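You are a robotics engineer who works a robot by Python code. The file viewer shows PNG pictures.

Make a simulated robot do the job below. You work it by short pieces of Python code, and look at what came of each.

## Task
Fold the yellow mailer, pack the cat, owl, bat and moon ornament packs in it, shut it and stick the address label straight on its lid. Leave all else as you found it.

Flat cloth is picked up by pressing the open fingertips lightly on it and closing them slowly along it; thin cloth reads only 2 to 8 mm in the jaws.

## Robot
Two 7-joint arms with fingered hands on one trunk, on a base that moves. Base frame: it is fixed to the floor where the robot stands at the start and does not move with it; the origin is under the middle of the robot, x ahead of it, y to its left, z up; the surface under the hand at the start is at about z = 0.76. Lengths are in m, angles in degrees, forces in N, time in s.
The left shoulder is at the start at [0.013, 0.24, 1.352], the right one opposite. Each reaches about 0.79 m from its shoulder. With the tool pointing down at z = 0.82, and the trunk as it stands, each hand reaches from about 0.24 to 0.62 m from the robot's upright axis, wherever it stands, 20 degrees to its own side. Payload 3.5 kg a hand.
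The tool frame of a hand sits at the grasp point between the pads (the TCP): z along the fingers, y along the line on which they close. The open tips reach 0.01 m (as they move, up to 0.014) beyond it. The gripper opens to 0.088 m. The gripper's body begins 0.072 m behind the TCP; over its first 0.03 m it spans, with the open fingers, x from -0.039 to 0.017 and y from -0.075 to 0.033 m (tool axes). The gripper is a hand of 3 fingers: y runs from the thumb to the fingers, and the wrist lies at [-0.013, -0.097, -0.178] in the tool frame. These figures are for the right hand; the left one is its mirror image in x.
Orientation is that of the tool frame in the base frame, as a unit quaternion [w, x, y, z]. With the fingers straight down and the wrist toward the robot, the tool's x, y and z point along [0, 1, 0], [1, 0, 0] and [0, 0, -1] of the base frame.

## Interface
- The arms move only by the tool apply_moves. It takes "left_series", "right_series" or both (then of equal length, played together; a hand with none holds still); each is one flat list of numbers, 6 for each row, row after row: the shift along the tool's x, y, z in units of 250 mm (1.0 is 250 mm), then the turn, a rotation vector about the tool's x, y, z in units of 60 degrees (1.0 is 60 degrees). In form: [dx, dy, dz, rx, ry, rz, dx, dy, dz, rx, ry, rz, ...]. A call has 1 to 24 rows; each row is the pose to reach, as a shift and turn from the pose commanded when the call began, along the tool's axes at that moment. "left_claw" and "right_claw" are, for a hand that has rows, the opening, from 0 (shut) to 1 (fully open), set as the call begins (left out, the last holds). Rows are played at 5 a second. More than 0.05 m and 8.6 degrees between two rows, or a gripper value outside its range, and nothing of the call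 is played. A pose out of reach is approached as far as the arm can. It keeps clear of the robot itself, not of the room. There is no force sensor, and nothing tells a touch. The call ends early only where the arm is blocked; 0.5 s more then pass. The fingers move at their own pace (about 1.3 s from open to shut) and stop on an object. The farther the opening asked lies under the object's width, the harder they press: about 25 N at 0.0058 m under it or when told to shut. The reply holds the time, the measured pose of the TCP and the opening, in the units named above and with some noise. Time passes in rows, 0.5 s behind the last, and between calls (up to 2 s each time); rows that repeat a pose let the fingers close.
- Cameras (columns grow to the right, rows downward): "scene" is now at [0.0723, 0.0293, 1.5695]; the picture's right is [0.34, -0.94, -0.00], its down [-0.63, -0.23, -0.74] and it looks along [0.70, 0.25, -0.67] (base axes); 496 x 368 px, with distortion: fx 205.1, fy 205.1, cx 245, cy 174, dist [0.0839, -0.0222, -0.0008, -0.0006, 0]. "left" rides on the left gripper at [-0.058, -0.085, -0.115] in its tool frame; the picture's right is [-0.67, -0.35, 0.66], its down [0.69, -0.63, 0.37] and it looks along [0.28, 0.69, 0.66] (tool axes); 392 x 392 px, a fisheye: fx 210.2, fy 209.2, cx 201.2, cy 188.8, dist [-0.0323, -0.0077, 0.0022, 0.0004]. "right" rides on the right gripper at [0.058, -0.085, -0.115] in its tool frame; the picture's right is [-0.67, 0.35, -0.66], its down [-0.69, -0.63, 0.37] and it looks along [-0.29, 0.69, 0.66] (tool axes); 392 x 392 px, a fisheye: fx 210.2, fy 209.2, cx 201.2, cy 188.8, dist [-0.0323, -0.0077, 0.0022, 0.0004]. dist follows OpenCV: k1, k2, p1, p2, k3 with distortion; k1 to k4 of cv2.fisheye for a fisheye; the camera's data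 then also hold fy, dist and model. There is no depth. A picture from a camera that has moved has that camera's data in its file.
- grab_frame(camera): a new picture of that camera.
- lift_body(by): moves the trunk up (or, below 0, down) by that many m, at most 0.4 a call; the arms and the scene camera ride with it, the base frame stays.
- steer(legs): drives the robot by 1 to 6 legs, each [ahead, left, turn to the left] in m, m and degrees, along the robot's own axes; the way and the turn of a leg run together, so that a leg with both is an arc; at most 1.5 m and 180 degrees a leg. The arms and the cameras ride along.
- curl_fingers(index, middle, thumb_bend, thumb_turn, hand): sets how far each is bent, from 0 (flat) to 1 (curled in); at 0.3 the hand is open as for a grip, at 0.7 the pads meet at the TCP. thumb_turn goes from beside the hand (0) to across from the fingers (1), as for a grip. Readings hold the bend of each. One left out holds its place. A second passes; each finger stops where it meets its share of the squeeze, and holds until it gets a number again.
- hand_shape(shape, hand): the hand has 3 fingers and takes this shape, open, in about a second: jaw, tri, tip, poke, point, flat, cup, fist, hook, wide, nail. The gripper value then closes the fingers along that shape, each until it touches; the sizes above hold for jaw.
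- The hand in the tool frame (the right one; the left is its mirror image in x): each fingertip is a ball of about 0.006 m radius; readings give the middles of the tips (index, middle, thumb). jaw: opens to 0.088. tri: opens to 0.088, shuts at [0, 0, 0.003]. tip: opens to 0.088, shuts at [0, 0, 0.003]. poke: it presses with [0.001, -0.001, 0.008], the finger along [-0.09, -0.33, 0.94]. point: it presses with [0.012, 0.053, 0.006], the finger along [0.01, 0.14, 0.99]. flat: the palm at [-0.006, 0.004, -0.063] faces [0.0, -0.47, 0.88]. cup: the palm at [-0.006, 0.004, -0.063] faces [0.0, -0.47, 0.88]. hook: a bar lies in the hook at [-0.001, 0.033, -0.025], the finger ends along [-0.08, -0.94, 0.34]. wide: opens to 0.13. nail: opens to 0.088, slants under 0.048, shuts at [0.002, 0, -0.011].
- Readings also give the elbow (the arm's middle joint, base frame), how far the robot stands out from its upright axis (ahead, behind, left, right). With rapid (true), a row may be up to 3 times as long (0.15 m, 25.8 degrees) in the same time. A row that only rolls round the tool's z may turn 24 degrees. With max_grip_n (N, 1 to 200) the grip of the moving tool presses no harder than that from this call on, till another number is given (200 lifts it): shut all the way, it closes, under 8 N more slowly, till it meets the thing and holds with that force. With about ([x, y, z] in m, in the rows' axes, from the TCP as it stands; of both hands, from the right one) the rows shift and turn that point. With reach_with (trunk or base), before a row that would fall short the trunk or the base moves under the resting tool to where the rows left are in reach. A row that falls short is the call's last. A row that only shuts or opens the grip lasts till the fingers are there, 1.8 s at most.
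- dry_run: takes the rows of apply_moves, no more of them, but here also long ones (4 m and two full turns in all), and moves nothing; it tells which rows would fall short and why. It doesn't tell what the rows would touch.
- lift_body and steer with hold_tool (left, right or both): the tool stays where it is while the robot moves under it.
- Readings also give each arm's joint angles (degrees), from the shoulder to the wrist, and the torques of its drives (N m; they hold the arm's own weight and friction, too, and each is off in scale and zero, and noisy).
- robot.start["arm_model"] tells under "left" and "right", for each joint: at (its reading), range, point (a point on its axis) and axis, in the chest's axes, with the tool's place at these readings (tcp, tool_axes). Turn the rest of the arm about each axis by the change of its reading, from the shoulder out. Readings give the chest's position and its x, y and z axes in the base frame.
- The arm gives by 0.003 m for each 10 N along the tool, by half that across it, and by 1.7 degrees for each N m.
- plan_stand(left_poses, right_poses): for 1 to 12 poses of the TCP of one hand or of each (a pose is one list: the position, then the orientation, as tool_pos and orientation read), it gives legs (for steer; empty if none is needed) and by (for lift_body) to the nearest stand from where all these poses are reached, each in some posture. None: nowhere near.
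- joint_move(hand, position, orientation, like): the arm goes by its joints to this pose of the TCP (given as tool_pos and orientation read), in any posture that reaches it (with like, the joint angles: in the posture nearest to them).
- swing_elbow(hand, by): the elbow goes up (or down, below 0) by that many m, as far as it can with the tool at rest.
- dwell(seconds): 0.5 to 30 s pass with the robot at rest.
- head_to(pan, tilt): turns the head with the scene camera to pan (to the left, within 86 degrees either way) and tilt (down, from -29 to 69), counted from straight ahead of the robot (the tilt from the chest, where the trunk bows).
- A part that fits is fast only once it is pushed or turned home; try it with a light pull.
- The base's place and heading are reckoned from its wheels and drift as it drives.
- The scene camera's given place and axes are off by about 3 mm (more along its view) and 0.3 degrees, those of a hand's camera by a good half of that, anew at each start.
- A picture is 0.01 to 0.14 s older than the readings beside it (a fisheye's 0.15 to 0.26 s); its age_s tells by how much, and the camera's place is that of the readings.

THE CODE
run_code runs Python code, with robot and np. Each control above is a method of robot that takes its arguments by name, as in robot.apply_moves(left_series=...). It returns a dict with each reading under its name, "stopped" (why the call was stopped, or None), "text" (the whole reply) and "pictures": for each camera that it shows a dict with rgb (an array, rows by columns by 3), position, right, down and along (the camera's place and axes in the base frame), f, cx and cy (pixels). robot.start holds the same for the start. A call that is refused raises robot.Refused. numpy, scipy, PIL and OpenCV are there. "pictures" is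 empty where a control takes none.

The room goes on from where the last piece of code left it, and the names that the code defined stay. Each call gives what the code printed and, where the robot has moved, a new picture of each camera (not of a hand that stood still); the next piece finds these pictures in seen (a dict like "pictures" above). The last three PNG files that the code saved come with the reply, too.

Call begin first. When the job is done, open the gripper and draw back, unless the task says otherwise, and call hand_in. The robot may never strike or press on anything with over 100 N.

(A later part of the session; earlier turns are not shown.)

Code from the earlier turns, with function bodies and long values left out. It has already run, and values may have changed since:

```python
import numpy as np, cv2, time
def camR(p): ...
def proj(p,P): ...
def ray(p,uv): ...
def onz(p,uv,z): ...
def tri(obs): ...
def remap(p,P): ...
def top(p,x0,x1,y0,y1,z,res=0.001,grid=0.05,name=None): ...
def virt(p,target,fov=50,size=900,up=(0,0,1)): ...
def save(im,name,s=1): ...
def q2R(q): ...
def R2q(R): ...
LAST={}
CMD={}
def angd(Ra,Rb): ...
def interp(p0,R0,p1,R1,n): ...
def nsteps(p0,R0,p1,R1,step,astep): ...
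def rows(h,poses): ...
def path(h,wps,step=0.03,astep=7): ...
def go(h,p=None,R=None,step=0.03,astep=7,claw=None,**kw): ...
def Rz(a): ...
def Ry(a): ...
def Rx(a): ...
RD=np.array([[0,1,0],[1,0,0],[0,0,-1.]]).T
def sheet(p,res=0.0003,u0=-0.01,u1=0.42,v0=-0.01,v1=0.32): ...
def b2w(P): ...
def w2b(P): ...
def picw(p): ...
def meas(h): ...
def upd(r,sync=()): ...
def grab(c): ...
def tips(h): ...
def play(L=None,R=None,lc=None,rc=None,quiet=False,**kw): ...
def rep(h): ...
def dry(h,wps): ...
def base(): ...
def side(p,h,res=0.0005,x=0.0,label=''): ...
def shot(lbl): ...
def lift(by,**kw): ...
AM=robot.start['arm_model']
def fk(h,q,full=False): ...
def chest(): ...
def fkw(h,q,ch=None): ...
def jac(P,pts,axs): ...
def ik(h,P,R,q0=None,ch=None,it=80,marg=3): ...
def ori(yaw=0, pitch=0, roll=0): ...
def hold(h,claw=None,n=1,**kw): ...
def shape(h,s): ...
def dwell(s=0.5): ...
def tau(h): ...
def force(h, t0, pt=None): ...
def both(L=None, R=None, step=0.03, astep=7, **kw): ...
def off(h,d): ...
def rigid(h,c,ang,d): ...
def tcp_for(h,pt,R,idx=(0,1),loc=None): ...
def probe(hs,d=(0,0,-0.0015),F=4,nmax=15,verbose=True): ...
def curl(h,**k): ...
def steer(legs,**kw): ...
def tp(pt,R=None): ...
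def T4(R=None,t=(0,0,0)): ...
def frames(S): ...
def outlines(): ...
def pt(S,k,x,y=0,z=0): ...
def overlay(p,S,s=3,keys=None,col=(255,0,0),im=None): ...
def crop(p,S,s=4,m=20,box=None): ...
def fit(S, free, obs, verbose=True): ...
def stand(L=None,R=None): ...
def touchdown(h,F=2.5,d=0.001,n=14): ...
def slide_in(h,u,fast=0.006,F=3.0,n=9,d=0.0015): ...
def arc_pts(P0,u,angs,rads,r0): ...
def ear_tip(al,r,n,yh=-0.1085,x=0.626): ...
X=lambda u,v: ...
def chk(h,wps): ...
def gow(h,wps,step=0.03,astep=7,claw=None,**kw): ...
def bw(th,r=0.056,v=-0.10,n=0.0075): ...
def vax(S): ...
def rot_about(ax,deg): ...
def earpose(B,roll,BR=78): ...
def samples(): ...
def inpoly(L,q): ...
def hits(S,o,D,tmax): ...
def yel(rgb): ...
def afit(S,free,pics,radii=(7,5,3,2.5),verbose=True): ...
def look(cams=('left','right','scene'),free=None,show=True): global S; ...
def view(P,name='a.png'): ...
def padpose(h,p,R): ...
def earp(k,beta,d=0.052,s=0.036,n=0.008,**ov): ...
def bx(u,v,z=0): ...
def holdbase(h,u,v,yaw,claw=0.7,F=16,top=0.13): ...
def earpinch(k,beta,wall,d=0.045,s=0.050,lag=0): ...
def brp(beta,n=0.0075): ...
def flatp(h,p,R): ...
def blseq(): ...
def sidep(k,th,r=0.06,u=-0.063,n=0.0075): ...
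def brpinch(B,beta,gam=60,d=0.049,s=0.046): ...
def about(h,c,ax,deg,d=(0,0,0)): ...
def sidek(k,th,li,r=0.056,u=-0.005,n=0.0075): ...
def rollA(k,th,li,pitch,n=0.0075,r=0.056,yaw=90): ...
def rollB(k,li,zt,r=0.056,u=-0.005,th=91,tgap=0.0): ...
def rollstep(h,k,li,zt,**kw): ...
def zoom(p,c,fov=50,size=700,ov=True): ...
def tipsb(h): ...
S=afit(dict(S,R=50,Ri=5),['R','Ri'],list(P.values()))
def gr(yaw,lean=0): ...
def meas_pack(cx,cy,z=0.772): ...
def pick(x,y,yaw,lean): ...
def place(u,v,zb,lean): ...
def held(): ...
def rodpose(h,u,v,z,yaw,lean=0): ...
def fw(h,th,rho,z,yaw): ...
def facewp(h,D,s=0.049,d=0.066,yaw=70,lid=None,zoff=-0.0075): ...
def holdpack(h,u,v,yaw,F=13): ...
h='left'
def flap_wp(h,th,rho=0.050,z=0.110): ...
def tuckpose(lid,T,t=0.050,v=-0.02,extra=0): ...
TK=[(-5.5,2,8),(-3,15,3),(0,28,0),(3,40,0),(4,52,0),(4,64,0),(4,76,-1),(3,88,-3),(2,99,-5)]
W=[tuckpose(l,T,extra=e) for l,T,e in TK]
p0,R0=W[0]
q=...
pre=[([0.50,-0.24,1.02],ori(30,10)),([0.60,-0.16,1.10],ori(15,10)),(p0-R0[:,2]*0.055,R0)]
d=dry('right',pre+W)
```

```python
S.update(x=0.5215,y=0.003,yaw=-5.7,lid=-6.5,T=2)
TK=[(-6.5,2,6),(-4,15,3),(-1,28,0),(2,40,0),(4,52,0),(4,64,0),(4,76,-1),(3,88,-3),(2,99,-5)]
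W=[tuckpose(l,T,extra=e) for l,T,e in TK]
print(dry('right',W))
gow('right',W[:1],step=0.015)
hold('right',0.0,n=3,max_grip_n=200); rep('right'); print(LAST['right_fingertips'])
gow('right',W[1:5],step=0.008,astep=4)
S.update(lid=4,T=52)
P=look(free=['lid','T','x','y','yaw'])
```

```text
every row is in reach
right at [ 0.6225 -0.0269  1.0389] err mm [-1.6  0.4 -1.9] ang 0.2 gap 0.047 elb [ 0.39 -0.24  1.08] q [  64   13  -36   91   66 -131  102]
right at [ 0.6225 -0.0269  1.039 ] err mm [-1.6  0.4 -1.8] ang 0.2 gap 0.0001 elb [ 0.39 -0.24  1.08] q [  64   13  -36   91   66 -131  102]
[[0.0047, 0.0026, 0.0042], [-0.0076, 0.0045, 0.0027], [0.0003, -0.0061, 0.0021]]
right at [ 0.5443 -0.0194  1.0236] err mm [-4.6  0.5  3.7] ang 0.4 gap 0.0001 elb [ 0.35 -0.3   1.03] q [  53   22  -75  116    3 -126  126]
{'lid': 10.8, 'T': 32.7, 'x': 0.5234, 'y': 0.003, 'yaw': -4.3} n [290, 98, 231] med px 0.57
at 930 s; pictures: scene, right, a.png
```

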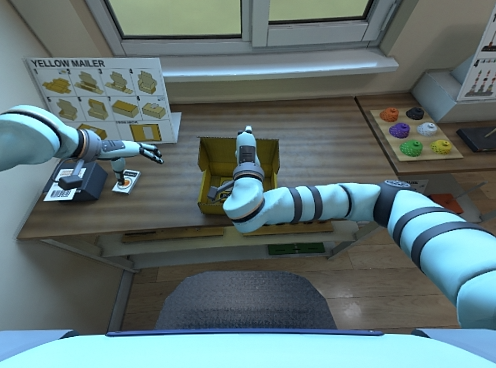

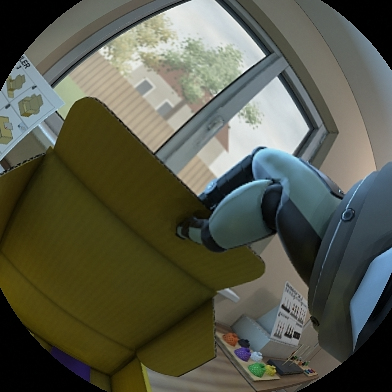

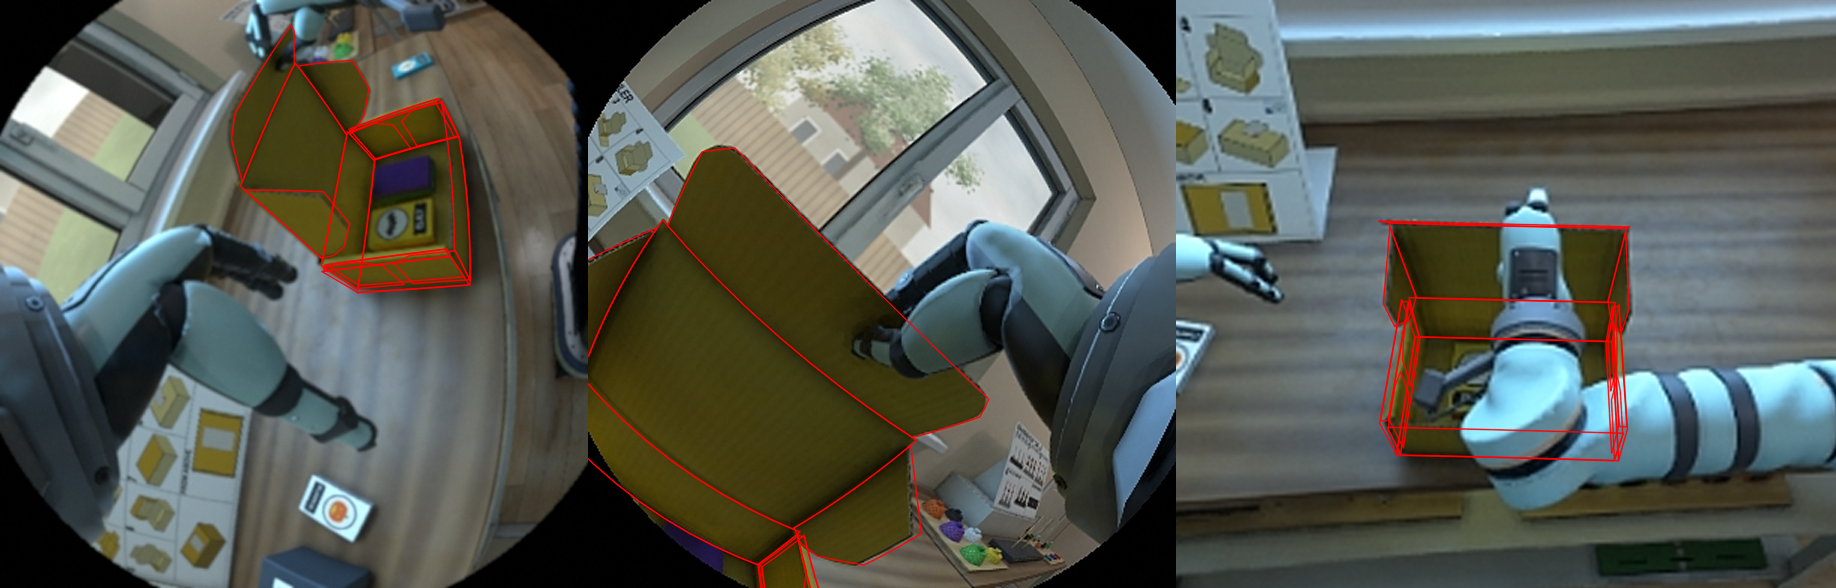

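```python
def loc(k,p): return (np.linalg.inv(frames(S)[k])@np.r_[p,1])[:3]
print([loc('T',t) for t in tips('right')])
W2=[tuckpose(l,T,extra=e) for l,T,e in [(2,64,0),(1,76,0),(0,86,0)]]
gow('right',W2,step=0.008,astep=4)
S.update(lid=4,T=75)
P=look(free=['lid','T','x','y','yaw'])
print([loc('T',t) for t in tips('right')])
```

```text
[array([ 0.045 , -0.0152, -0.0049]), array([ 0.0464, -0.0277, -0.0052]), array([ 0.047 , -0.0197,  0.0045])]
right at [ 0.5506 -0.0199  0.996 ] err mm [-1.6 -0.7  1.7] ang 0.4 gap 0.0001 elb [ 0.34 -0.29  1.02] q [  53   20  -91   94  -26 -128  148]
{'lid': 2.4, 'T': 80.3, 'x': 0.5244, 'y': 0.002, 'yaw': -4.8} n [278, 79, 284] med px 0.64
[array([ 0.0451, -0.0139, -0.0032]), array([ 0.0461, -0.0264, -0.004 ]), array([ 0.0484, -0.0186,  0.0057])]
at 933 s; pictures: scene, right, a.png
```

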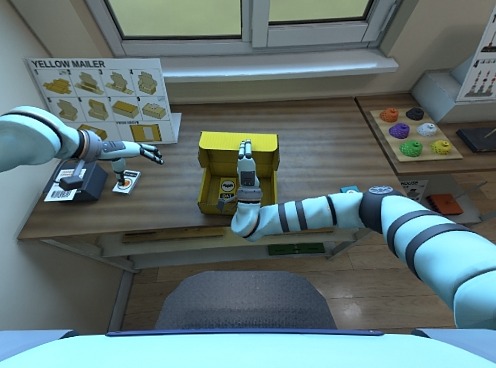

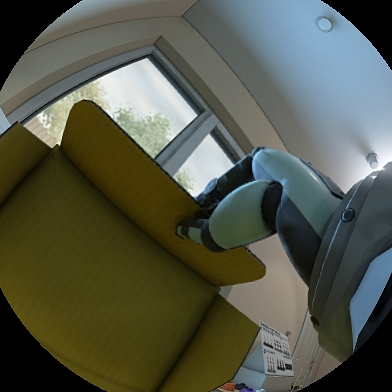

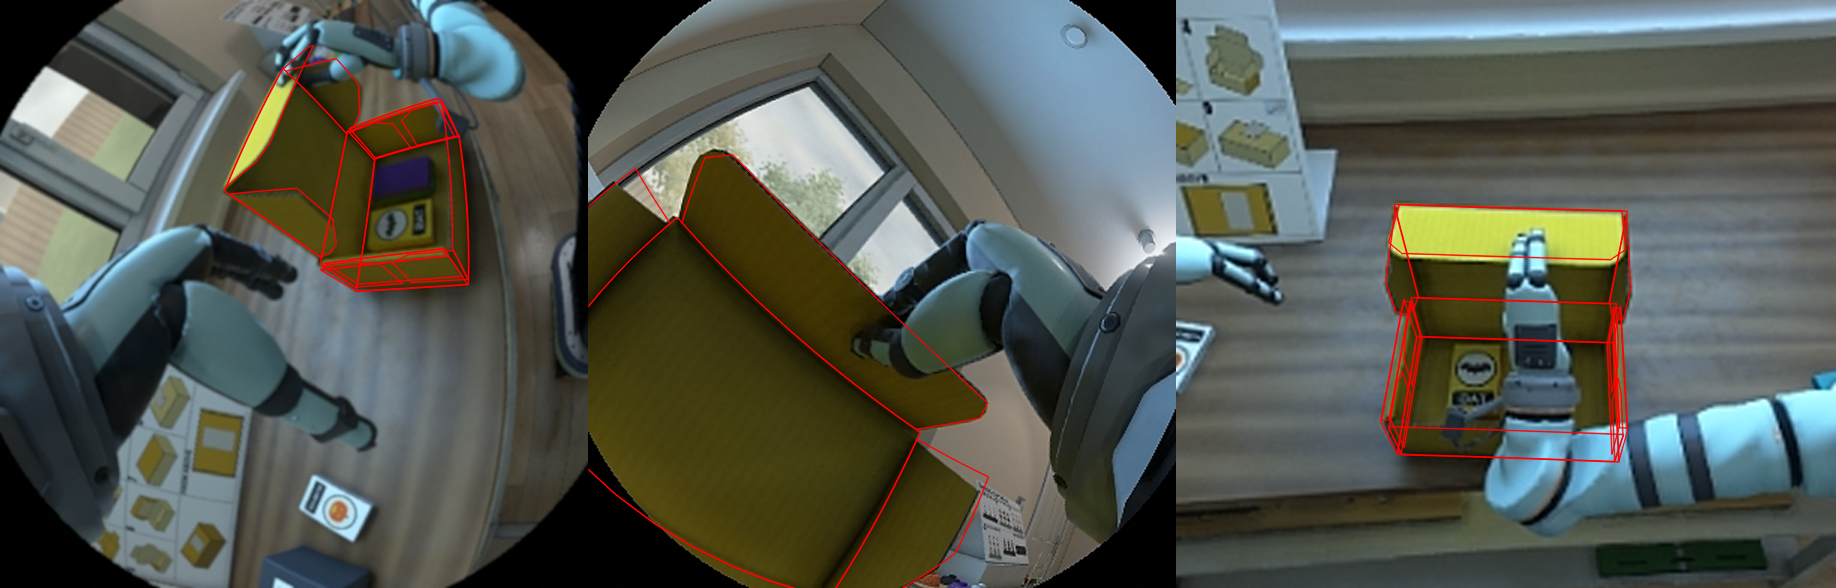

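```python
S.update(x=0.523,y=0.0025,yaw=-5.3)
gow('right',[tuckpose(l,T,extra=e) for l,T,e in [(0,94,-1),(0,102,-4)]],step=0.006,astep=4)
S.update(lid=1,T=96)
P=look(free=['lid','T','x','y','yaw'],show=False); view(P,'b.png')
S.update(x=0.523,y=0.0025,yaw=-5.3)
gow('right',[tuckpose(l,T,extra=e) for l,T,e in [(-1,90,-1),(-2,76,0),(-3,62,0)]],step=0.01,astep=5)
hold('right',0.6,n=5)
p,R=CMD['right']
gow('right',[(p-R[:,2]*0.05,R)],step=0.02)
S.update(lid=-4,T=60)
P=look(free=['lid','T','x','y','yaw'])
```

```text
right at [ 0.5474 -0.0194  0.9807] err mm [-4.6  0.9  0.9] ang 0.7 gap 0.0001 elb [ 0.32 -0.27  0.99] q [  49   15  -90   78  -39 -130  157]
{'lid': 3.3, 'T': 98.3, 'x': 0.5255, 'y': 0.0017, 'yaw': -4.5} n [262, 93, 292] med px 0.94
right at [ 0.5658 -0.0215  1.015 ] err mm [-1.3  0.2 -2.4] ang 0.2 gap 0.0001 elb [ 0.35 -0.3   1.03] q [  54   23  -76  112   -3 -119  126]
right at [ 0.5248 -0.0201  1.0431] err mm [-0.2 -2.3 -1. ] ang 0.3 gap 0.0515 elb [ 0.34 -0.3   1.01] q [  51   22  -74  121   -2 -128  122]
{'lid': -1.0, 'T': 59.5, 'x': 0.5265, 'y': 0.001, 'yaw': -4.8} n [290, 137, 276] med px 0.62
at 939 s; pictures: scene, right, b.png, a.png
```

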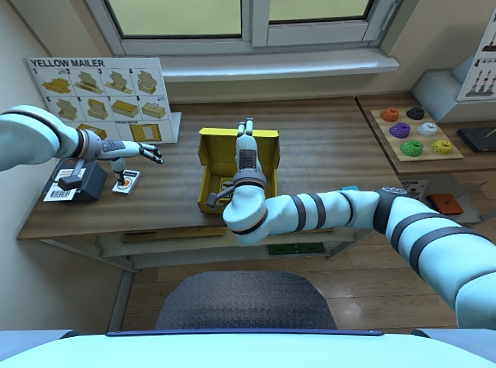

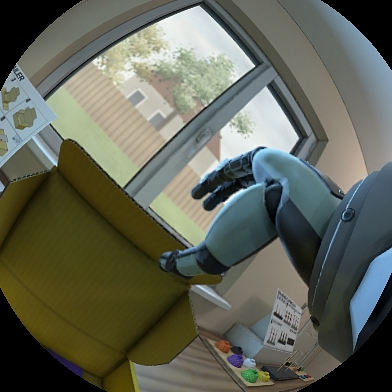

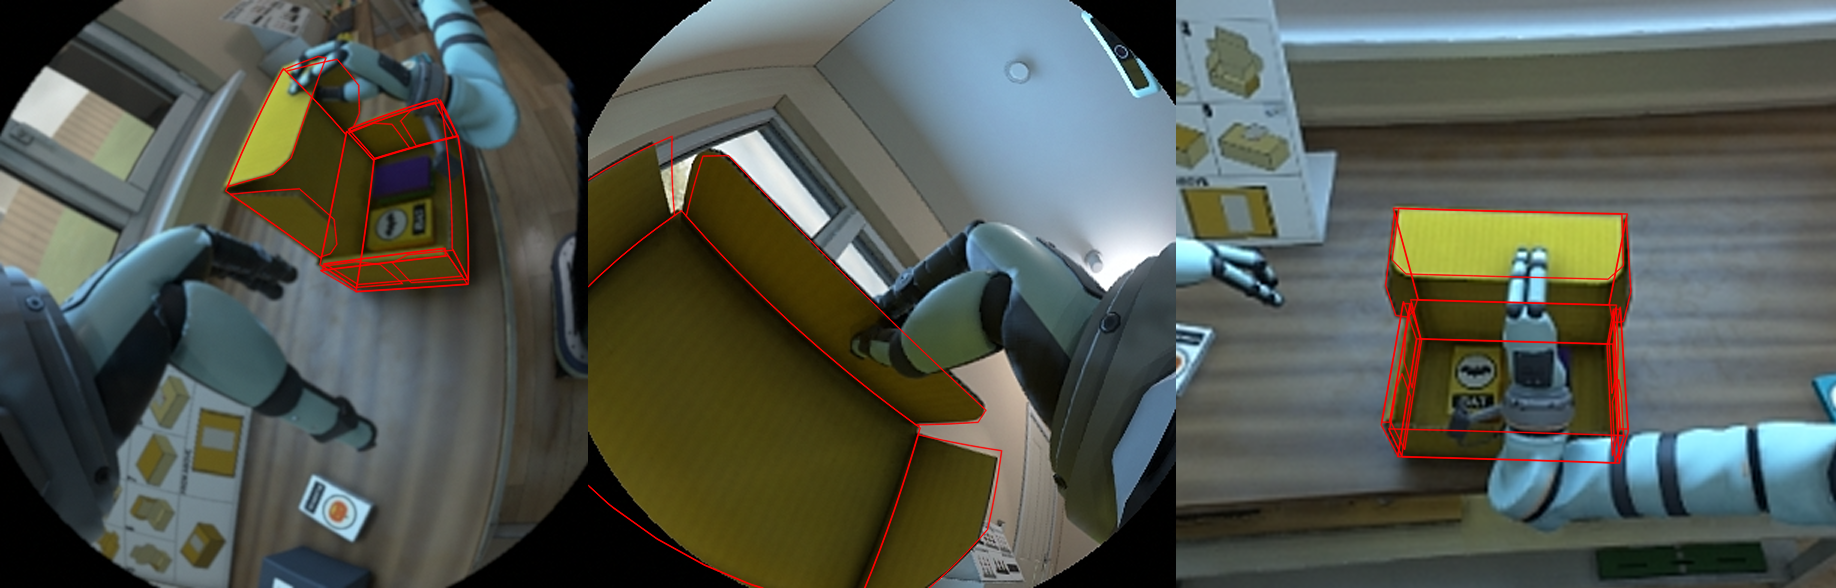

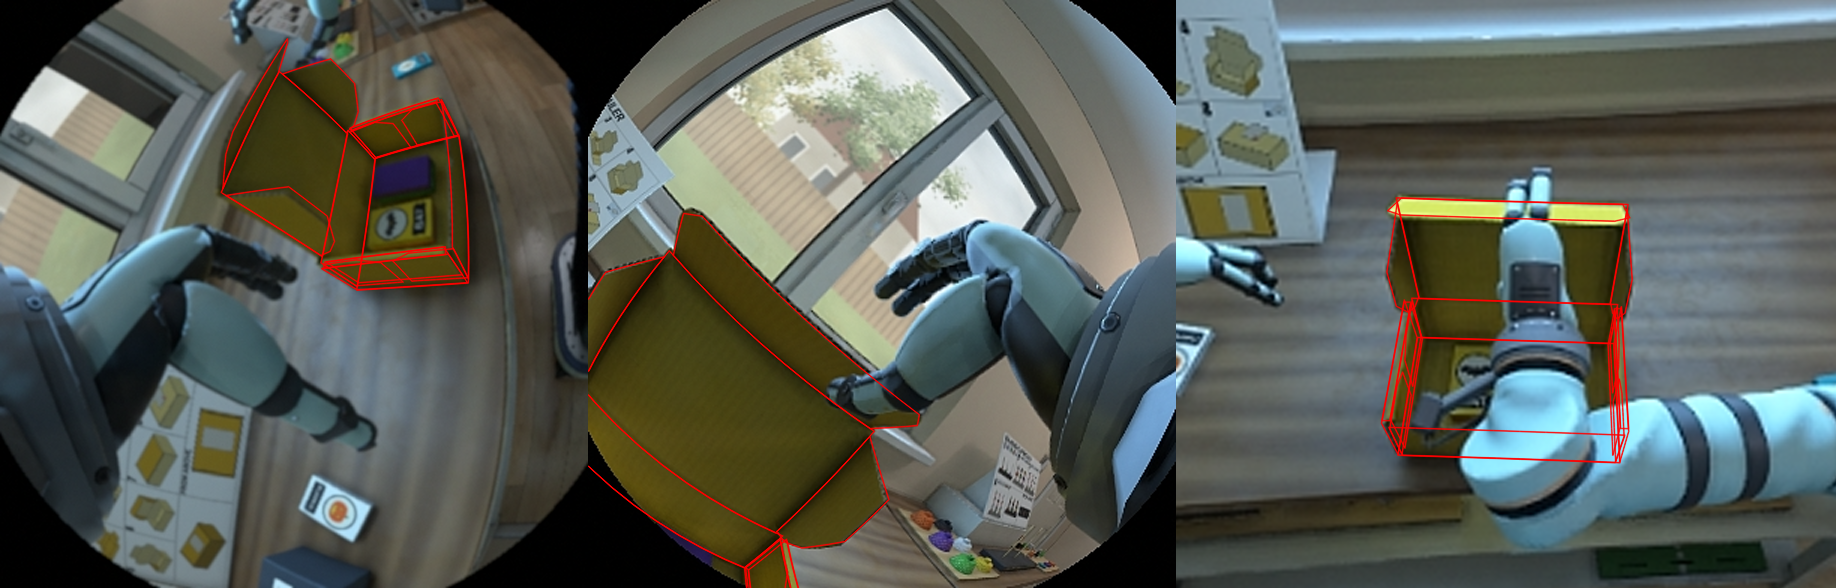

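```python
p,R=CMD['right']
gow('right',[(p-R[:,2]*0.015+np.array([0,0,0.01]),R),(bx(0.04,-0.03,0.335),ori(S['yaw'],30))],step=0.02,claw=0.83)
P=look(free=['lid','T','x','y','yaw','F','B'])
print(LAST['right_fingertips'])
THR=np.array(LAST['right_fingertips'][2]); FIR=np.mean(LAST['right_fingertips'][:2],0)
def cpose(phi,T,pitch=None,t=0.045,v=0.02,gap=0.0,TH=None,FI=None):
    TH=THR if TH is None else TH; FI=FIR if FI is None else FI
    S2=dict(S); S2.update(lid=phi+90-S['B'],T=T); Li=np.linalg.inv(frames(S2)['lid'])
    pth=pt(S2,'T',t,v,-0.0072)
    def f(pc):
        R=ori(S['yaw'],pc); p=pth-R@TH; l=(Li@np.r_[p+R@FI,1])[:3]; return p,R,l
    if pitch is None:
        from scipy.optimize import brentq
        pitch=brentq(lambda pc:-f(pc)[2][2]-0.0072-gap,phi-100,phi+10)
    p,R,l=f(pitch); return p,R,pitch,l
for phi,T,pc in [(-1,60,5),(10,68,3),(20,74,0),(28,79,-2),(36,86,-4),(44,94,-5),(50,101,None),(56,103,None),(62,103,None),(68,103,None)]:
    p,R,pc,l=cpose(phi,T,pc); print(phi,T,round(pc,1),p,'finger d %.3f gap %.3f'%(l[0],-l[2]-0.0072),'tip',pt(dict(S,lid=phi+90-S['B'],T=T),'T',0.069,0.02,0))
W=[cpose(*a)[:2] for a in [(-1,60,5),(10,68,3),(20,74,0),(28,79,-2),(36,86,-4),(44,94,-5),(50,101,None),(56,103,None),(62,103,None),(68,103,None)]]
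print(dry('right',W))
Rb=ori(S['yaw']-90)
print(dry('left',[(bx(0.11,0.16,0.16),Rb),(bx(0.10,0.055,0.11),Rb),(bx(0.094,0.055,0.058),Rb)]))
```

```text
right at [ 0.5615 -0.0313  1.0953] err mm [-2.3  0.9  0.3] ang 0.3 gap 0.0717 elb [ 0.35 -0.25  1.02] q [  52   12  -41  121   36 -135  102]
{'lid': -0.7, 'T': 62.8, 'x': 0.5251, 'y': 0.0024, 'yaw': -5.0, 'F': 88.9, 'B': 86.8} n [289, 172, 272] med px 0.62
[[0.0048, 0.0431, 0.0024], [-0.0088, 0.0419, 0.0025], [0.0001, -0.0443, 0.0025]]
-1 60 5 [0.6205 0.014  1.0251] finger d 0.187 gap 0.044 tip [0.5526 0.0201 1.0249]
10 68 3 [0.5847 0.0172 1.0083] finger d 0.162 gap 0.040 tip [0.5159 0.0233 1.0015]
20 74 0 [0.5571 0.0196 0.9869] finger d 0.139 gap 0.033 tip [0.4896 0.0256 0.9756]
28 79 -2 [0.5385 0.0212 0.9666] finger d 0.121 gap 0.025 tip [0.4735 0.027  0.9518]
36 86 -4 [0.5241 0.0225 0.9426] finger d 0.104 gap 0.015 tip [0.4634 0.0279 0.9244]
44 94 -5 [0.5147 0.0233 0.9176] finger d 0.088 gap 0.004 tip [0.4598 0.0282 0.8963]
50 101 -2.6 [0.5114 0.0236 0.9008] finger d 0.079 gap 0.000 tip [0.4619 0.028  0.8758]
56 103 3.3 [0.507  0.024  0.8893] finger d 0.077 gap 0.000 tip [0.4612 0.0281 0.8593]
62 103 9.3 [0.5025 0.0244 0.8784] finger d 0.077 gap -0.000 tip [0.4601 0.0282 0.8437]
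68 103 15.3 [0.4991 0.0246 0.867 ] finger d 0.077 gap 0.000 tip [0.4606 0.0281 0.828 ]
every row is in reach
every row is in reach
at 941 s; pictures: scene, right, a.png
```

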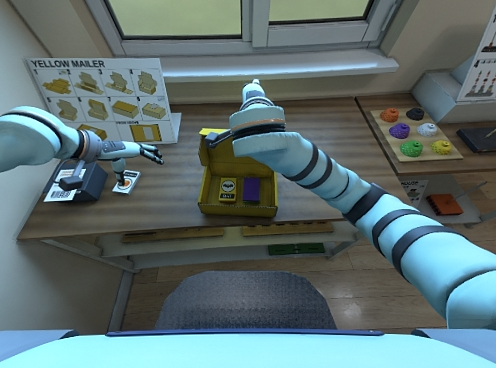

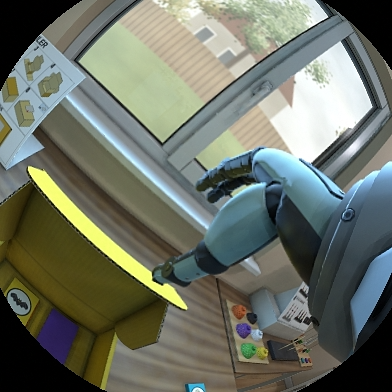

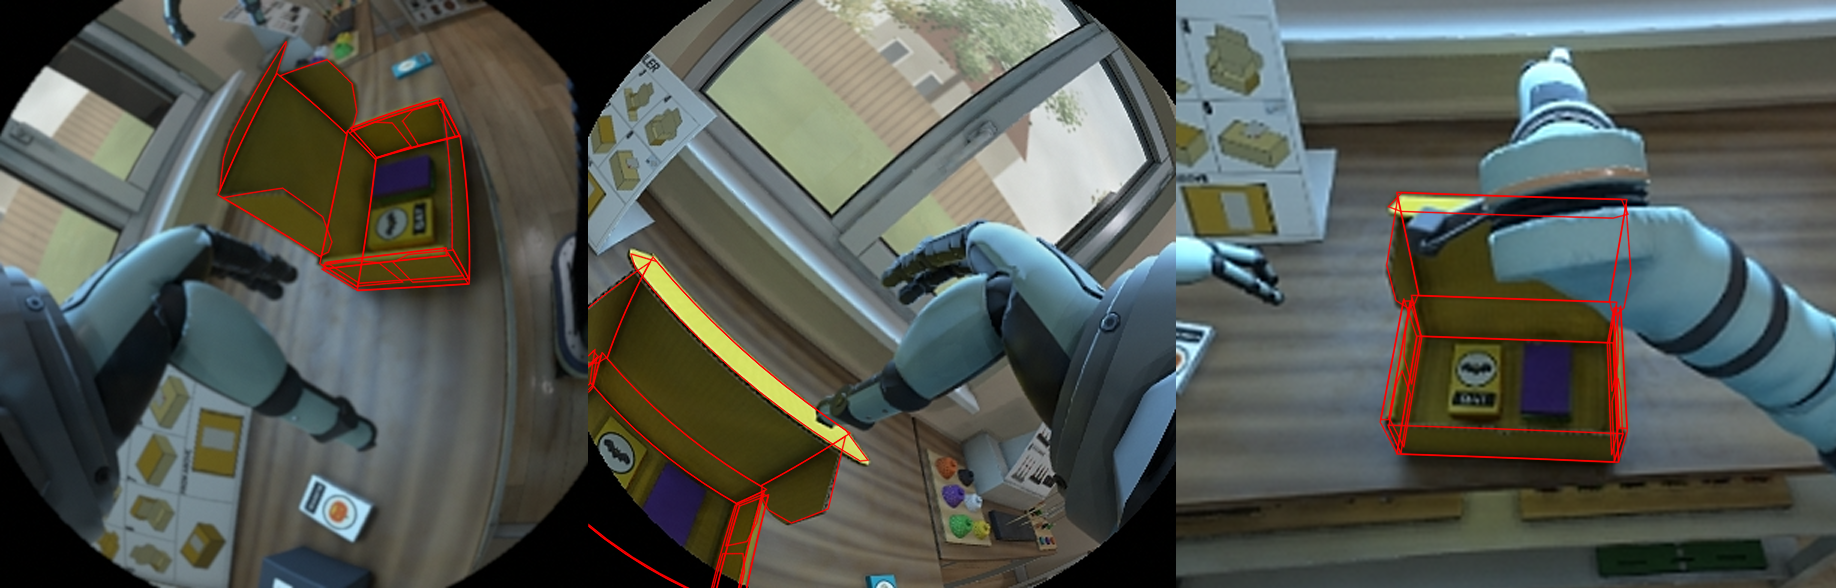

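```python
S.update(B=87.5,lid=-1.5,T=62,yaw=-5.2)
p,R,_,_=cpose(-4,62,5)
gow('right',[(p+np.array([-0.008,0,0.03]),ori(S['yaw'],10)),(p+np.array([-0.002,0,0.004]),R)],step=0.02)
gow('right',[cpose(*a)[:2] for a in [(3,66,4),(10,70,3),(16,73,1),(22,76,0),(28,80,-2)]],step=0.01)
S.update(lid=30,T=80)
P=look(free=['lid','T','x','y','yaw'])
print([loc('T',t) for t in tips('right')][2])
```

```text
right at [0.6252 0.0133 1.0284] err mm [-0.7  0.3 -1. ] ang 0.2 gap 0.0717 elb [ 0.39 -0.23  1.09] q [  68   12  -45   88   61 -123  105]
right at [0.5366 0.0216 0.9662] err mm [-1.1  0.4  0.3] ang 0.1 gap 0.0734 elb [ 0.37 -0.24  1.05] q [  58   12  -51  101   69 -135  122]
{'lid': 32.0, 'T': 79.2, 'x': 0.5261, 'y': 0.0005, 'yaw': -5.9} n [254, 155, 210] med px 0.88
[ 0.0434  0.0216 -0.0096]
at 946 s; pictures: scene, right, a.png
```

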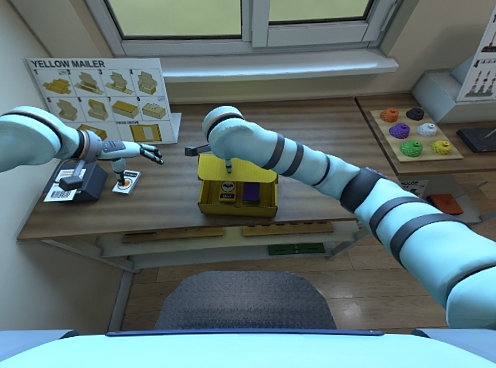

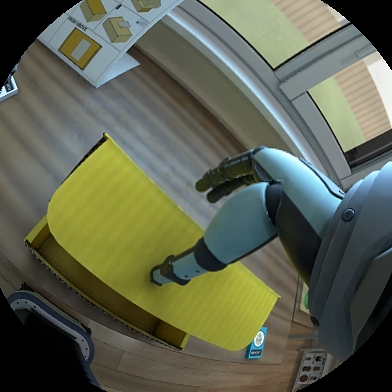

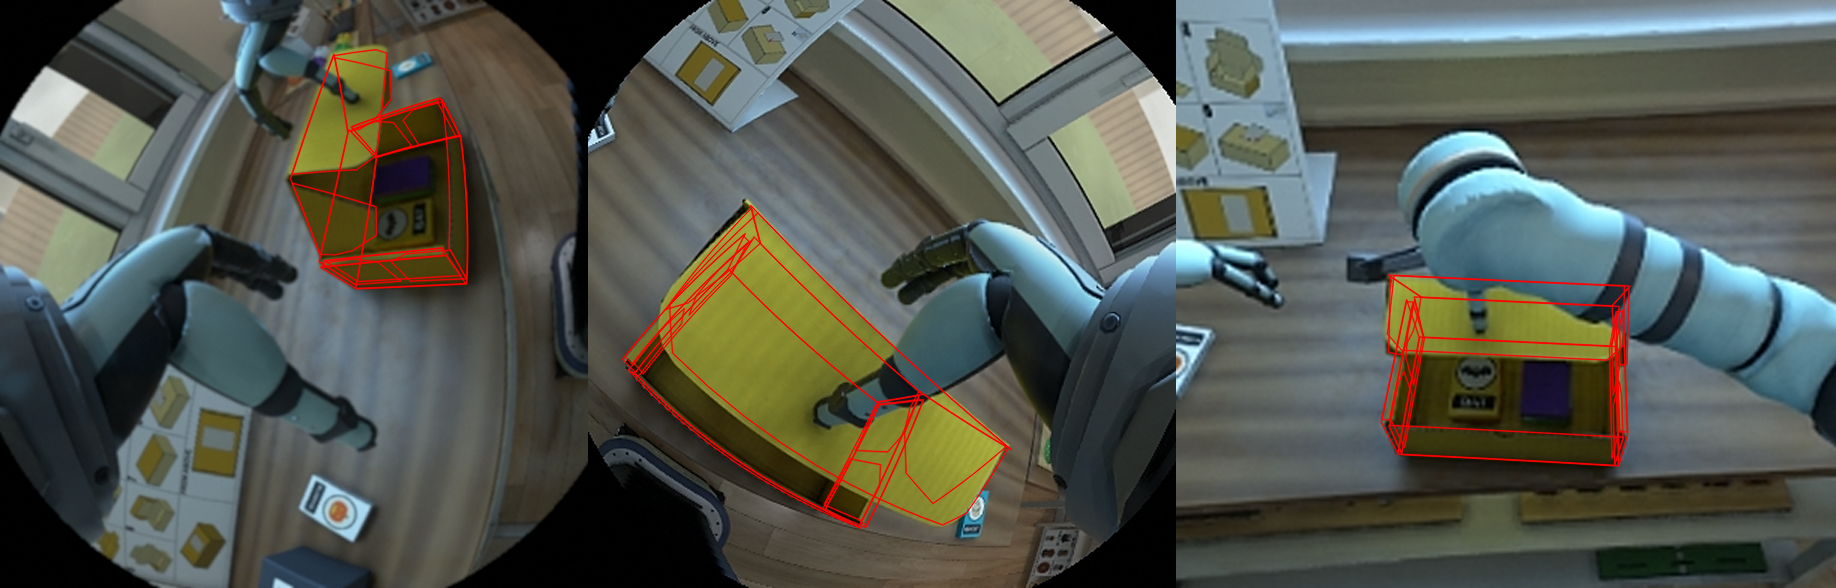

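```python
S.update(x=0.5255,y=0.0015,yaw=-5.4)
Rb=ori(S['yaw']-89)
WL=[(bx(0.06,0.25,0.17),ori(S['yaw']-70)),(bx(0.105,0.19,0.10),Rz(S['yaw']-89)@Rx(4)@RD),(bx(0.108,0.058,0.066),Rb)]
print(dry('left',WL))
gow('left',WL,step=0.02,claw=0.9)
P=look(free=['lid','T','x','y','yaw'])
print(tipsb('left'))
```

```text
every row is in reach
left at [0.6387 0.0495 0.8267] err mm [0.3 0.5 0.7] ang 0.4 gap 0.0803 elb [0.4  0.27 1.07] q [ 60  22 -47  45 113 -79 -52]
{'lid': 31.6, 'T': 79.2, 'x': 0.525, 'y': 0.0026, 'yaw': -5.6} n [80, 164, 213] med px 0.96
[[0.1051 0.0143 0.0613]
 [0.1187 0.0118 0.0622]
 [0.1067 0.1037 0.063 ]]
at 952 s; pictures: scene, left, a.png
```

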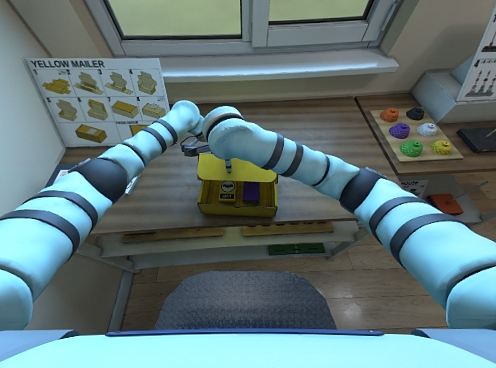

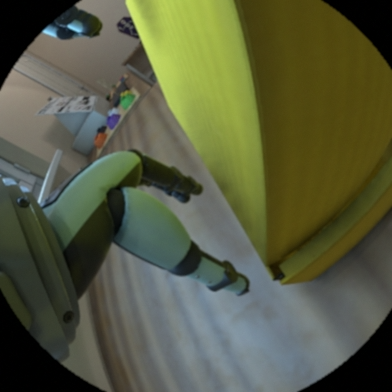

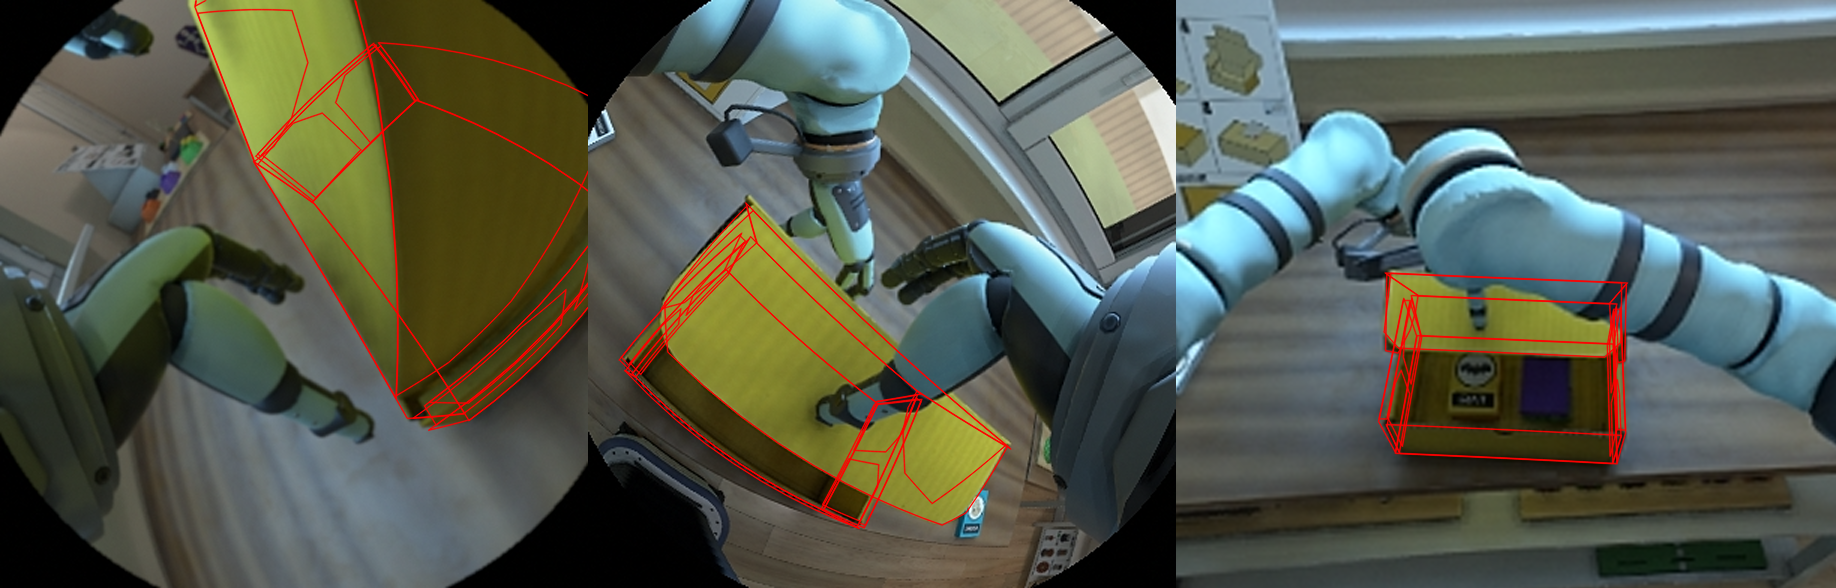

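```python
gow('left',[(bx(0.0925,0.058,0.063),Rb)],step=0.006)
print(tipsb('left'))
THR=np.array(LAST['right_fingertips'][2]); print(THR)
gow('right',[cpose(*a,t=0.044)[:2] for a in [(33,84,-3),(38,89,-4),(44,94,-5),(48,98,None),(52,100,None)]],step=0.006,astep=4)
S.update(lid=54,T=98)
P=look(free=['lid','T','x','y','yaw'])
print('thumb',loc('T',tips('right')[2]),'fingers',loc('lid',tips('right')[0]),LAST['right_fingertips']); print(tipsb('left'))
```

```text
left at [0.6227 0.0521 0.8232] err mm [0.  0.8 0.2] ang 0.4 gap 0.0803 elb [0.39 0.28 1.06] q [ 57  24 -48  53 111 -78 -48]
[[0.0891 0.0163 0.0567]
 [0.1025 0.0129 0.0587]
 [0.0905 0.1047 0.0595]]
[-0.0003 -0.0433  0.0032]
right at [0.5045 0.0247 0.8973] err mm [-3.  -0.  -1.5] ang 0.4 gap 0.0736 elb [ 0.34 -0.26  1.02] q [  52   13  -60  102   59 -127  123]
{'lid': 56.5, 'T': 91.0, 'x': 0.527, 'y': 0.0028, 'yaw': -6.0} n [70, 208, 143] med px 0.93
thumb [ 0.0433  0.0186 -0.0053] fingers [ 0.0823  0.0246 -0.0059] [[0.0048, 0.0431, 0.0024], [-0.0088, 0.0419, 0.0025], [-0.0005, -0.0435, 0.0031]]
[[0.0855 0.011  0.0609]
 [0.1005 0.0134 0.0589]
 [0.0881 0.1056 0.0588]]
at 956 s; pictures: scene, right, left, a.png
```

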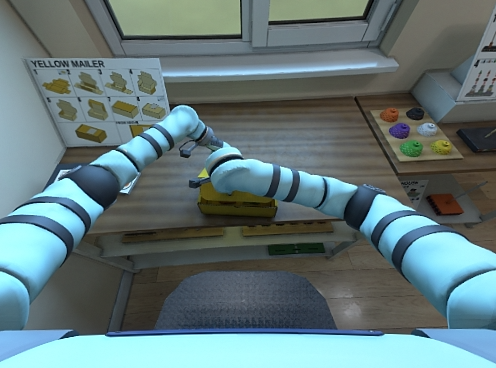

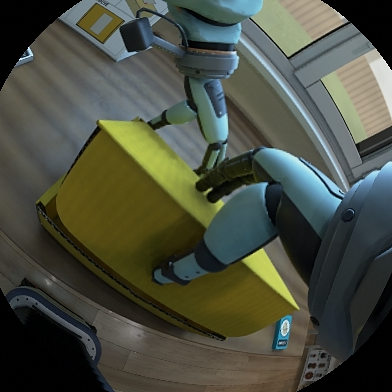

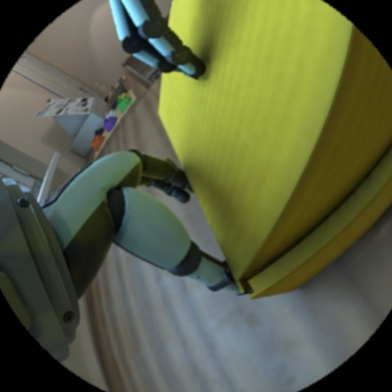

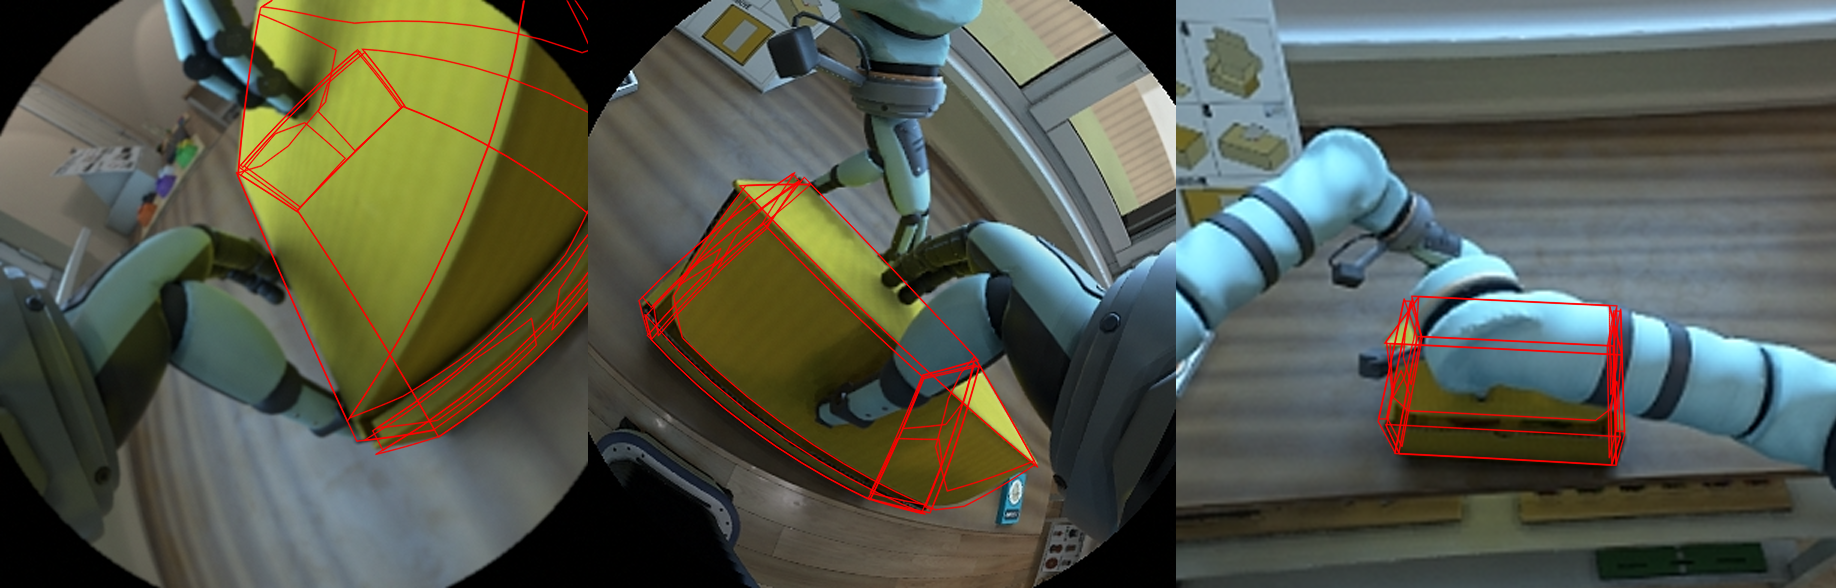

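```python
def clear(S):
    Fm=frames(S); out=[]
    for v in (0.085,-0.085):
        tp=pt(S,'T',0.069,v,-0.0015); l=(np.linalg.inv(Fm['F'])@np.r_[tp,1])[:3]; out.append((round(l[2]-0.0015,4),round(l[0]-0.078,4)))
    return out
S=afit(S,['lid','T','x','yaw'],[P['right'],P['scene']]); print(clear(S))
a=zoom(P['right'],bx(-0.07,0.03,0.09),90,900); b=zoom(P['scene'],bx(-0.07,0,0.09),28,900)
a=a if isinstance(a,np.ndarray) else a['rgb']; b=b if isinstance(b,np.ndarray) else b['rgb']
save(np.hstack([a,b]),'a.png')
print(tipsb('right'))
```

```text
{'lid': 56.7, 'T': 90.6, 'x': 0.5275, 'yaw': -5.8} n [206, 145] med px 0.63
[(np.float64(-0.0018), np.float64(0.0326)), (np.float64(-0.0018), np.float64(0.0326))]
[[ 0.0179  0.0244  0.1321]
 [ 0.0167  0.0108  0.132 ]
 [-0.0687  0.0188  0.134 ]]
at 956 s; pictures: a.png
```

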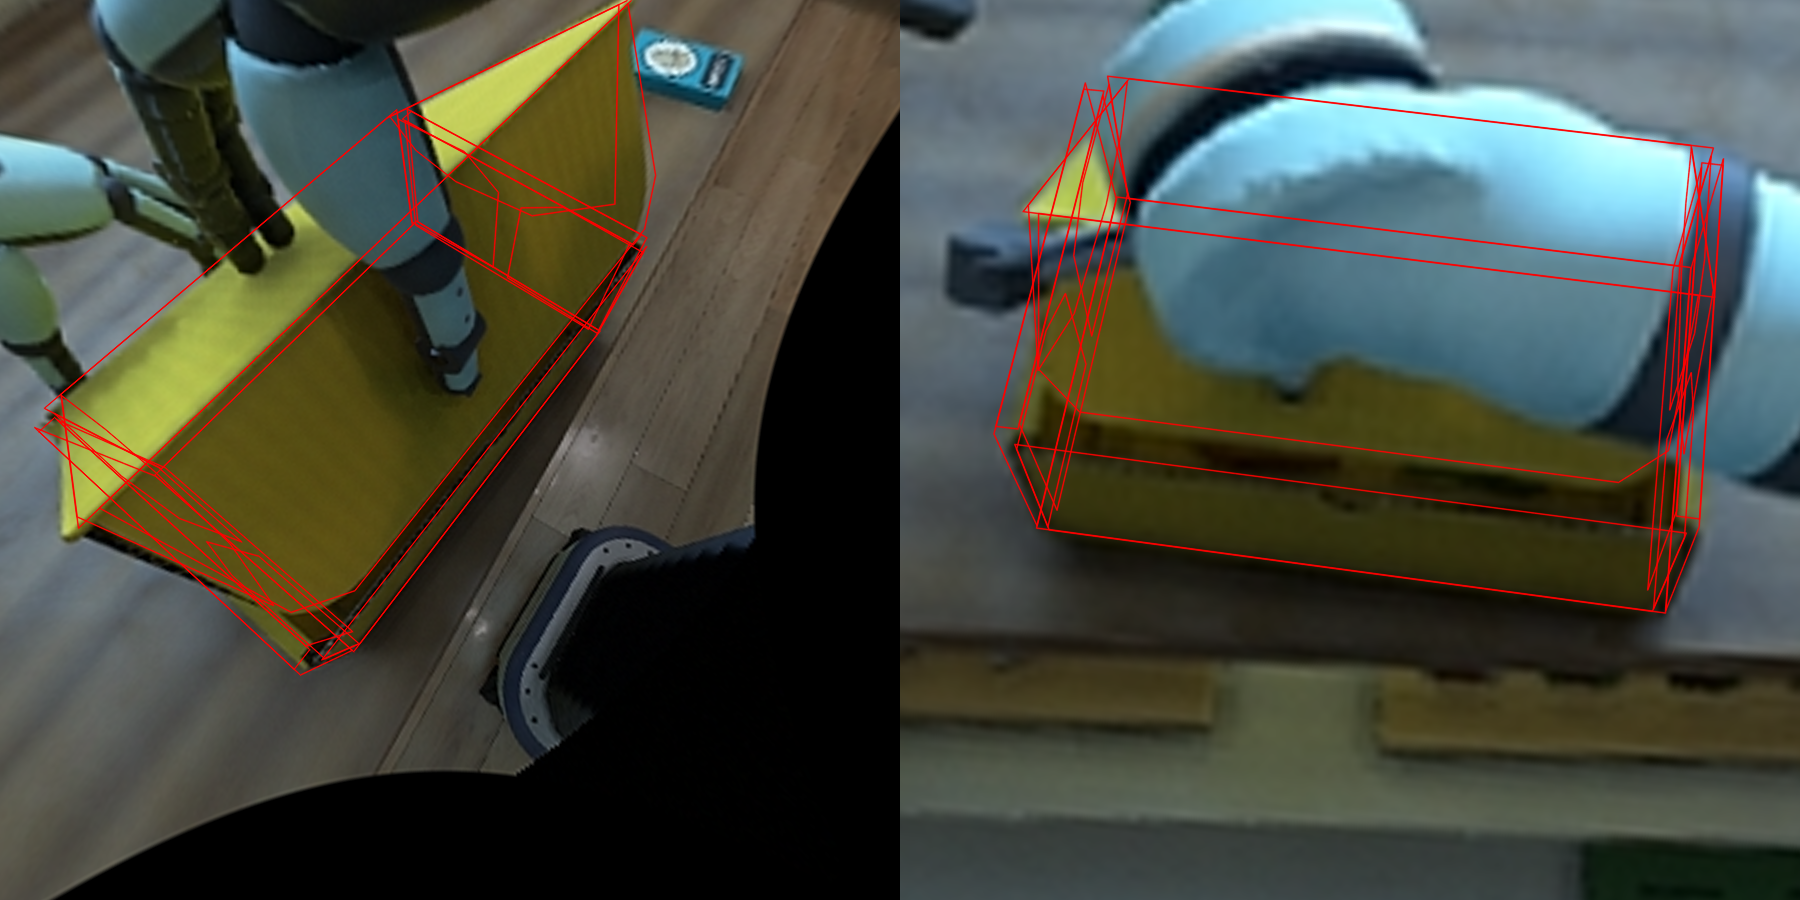

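```python
err=meas('right')[0]-CMD['right'][0]; print(err)
def cgo(L,err):
    W=[]
    for phi,T in L:
        p,R,pc,l=cpose(phi,T,None,t=0.044); W.append((p-err,R))
    gow('right',W,step=0.004,astep=3)
cgo([(54.5,98),(57,102)],np.array([-0.003,0,-0.001]))
S.update(lid=59.5,T=100)
P=look(free=None,show=False)
S=afit(S,['lid','T','x','yaw'],[P['right'],P['scene']]); print(clear(S))
def zz():
    a=zoom(P['right'],bx(-0.07,0.03,0.09),90,900); b=zoom(P['scene'],bx(-0.07,0,0.09),28,900)
    a=a if isinstance(a,np.ndarray) else a['rgb']; b=b if isinstance(b,np.ndarray) else b['rgb']
    save(np.hstack([a,b]),'a.png')
zz(); print(tipsb('right'),loc('T',tips('right')[2]))
```

```text
[-0.003  -0.     -0.0015]
right at [0.5058 0.0259 0.8883] err mm [-3.9  0.6 -1.7] ang 0.3 gap 0.0697 elb [ 0.34 -0.26  1.02] q [  52   13  -64  103   51 -124  124]
{'lid': 60.4, 'T': 100.3, 'x': 0.5278, 'yaw': -5.8} n [212, 171] med px 0.57
[(np.float64(0.0065), np.float64(0.0165)), (np.float64(0.0065), np.float64(0.0165))]
[[ 0.0175  0.0247  0.1264]
 [ 0.0177  0.012   0.1268]
 [-0.0652  0.0202  0.1225]] [ 0.0407  0.0202 -0.0057]
at 957 s; pictures: scene, right, left, a.png
```

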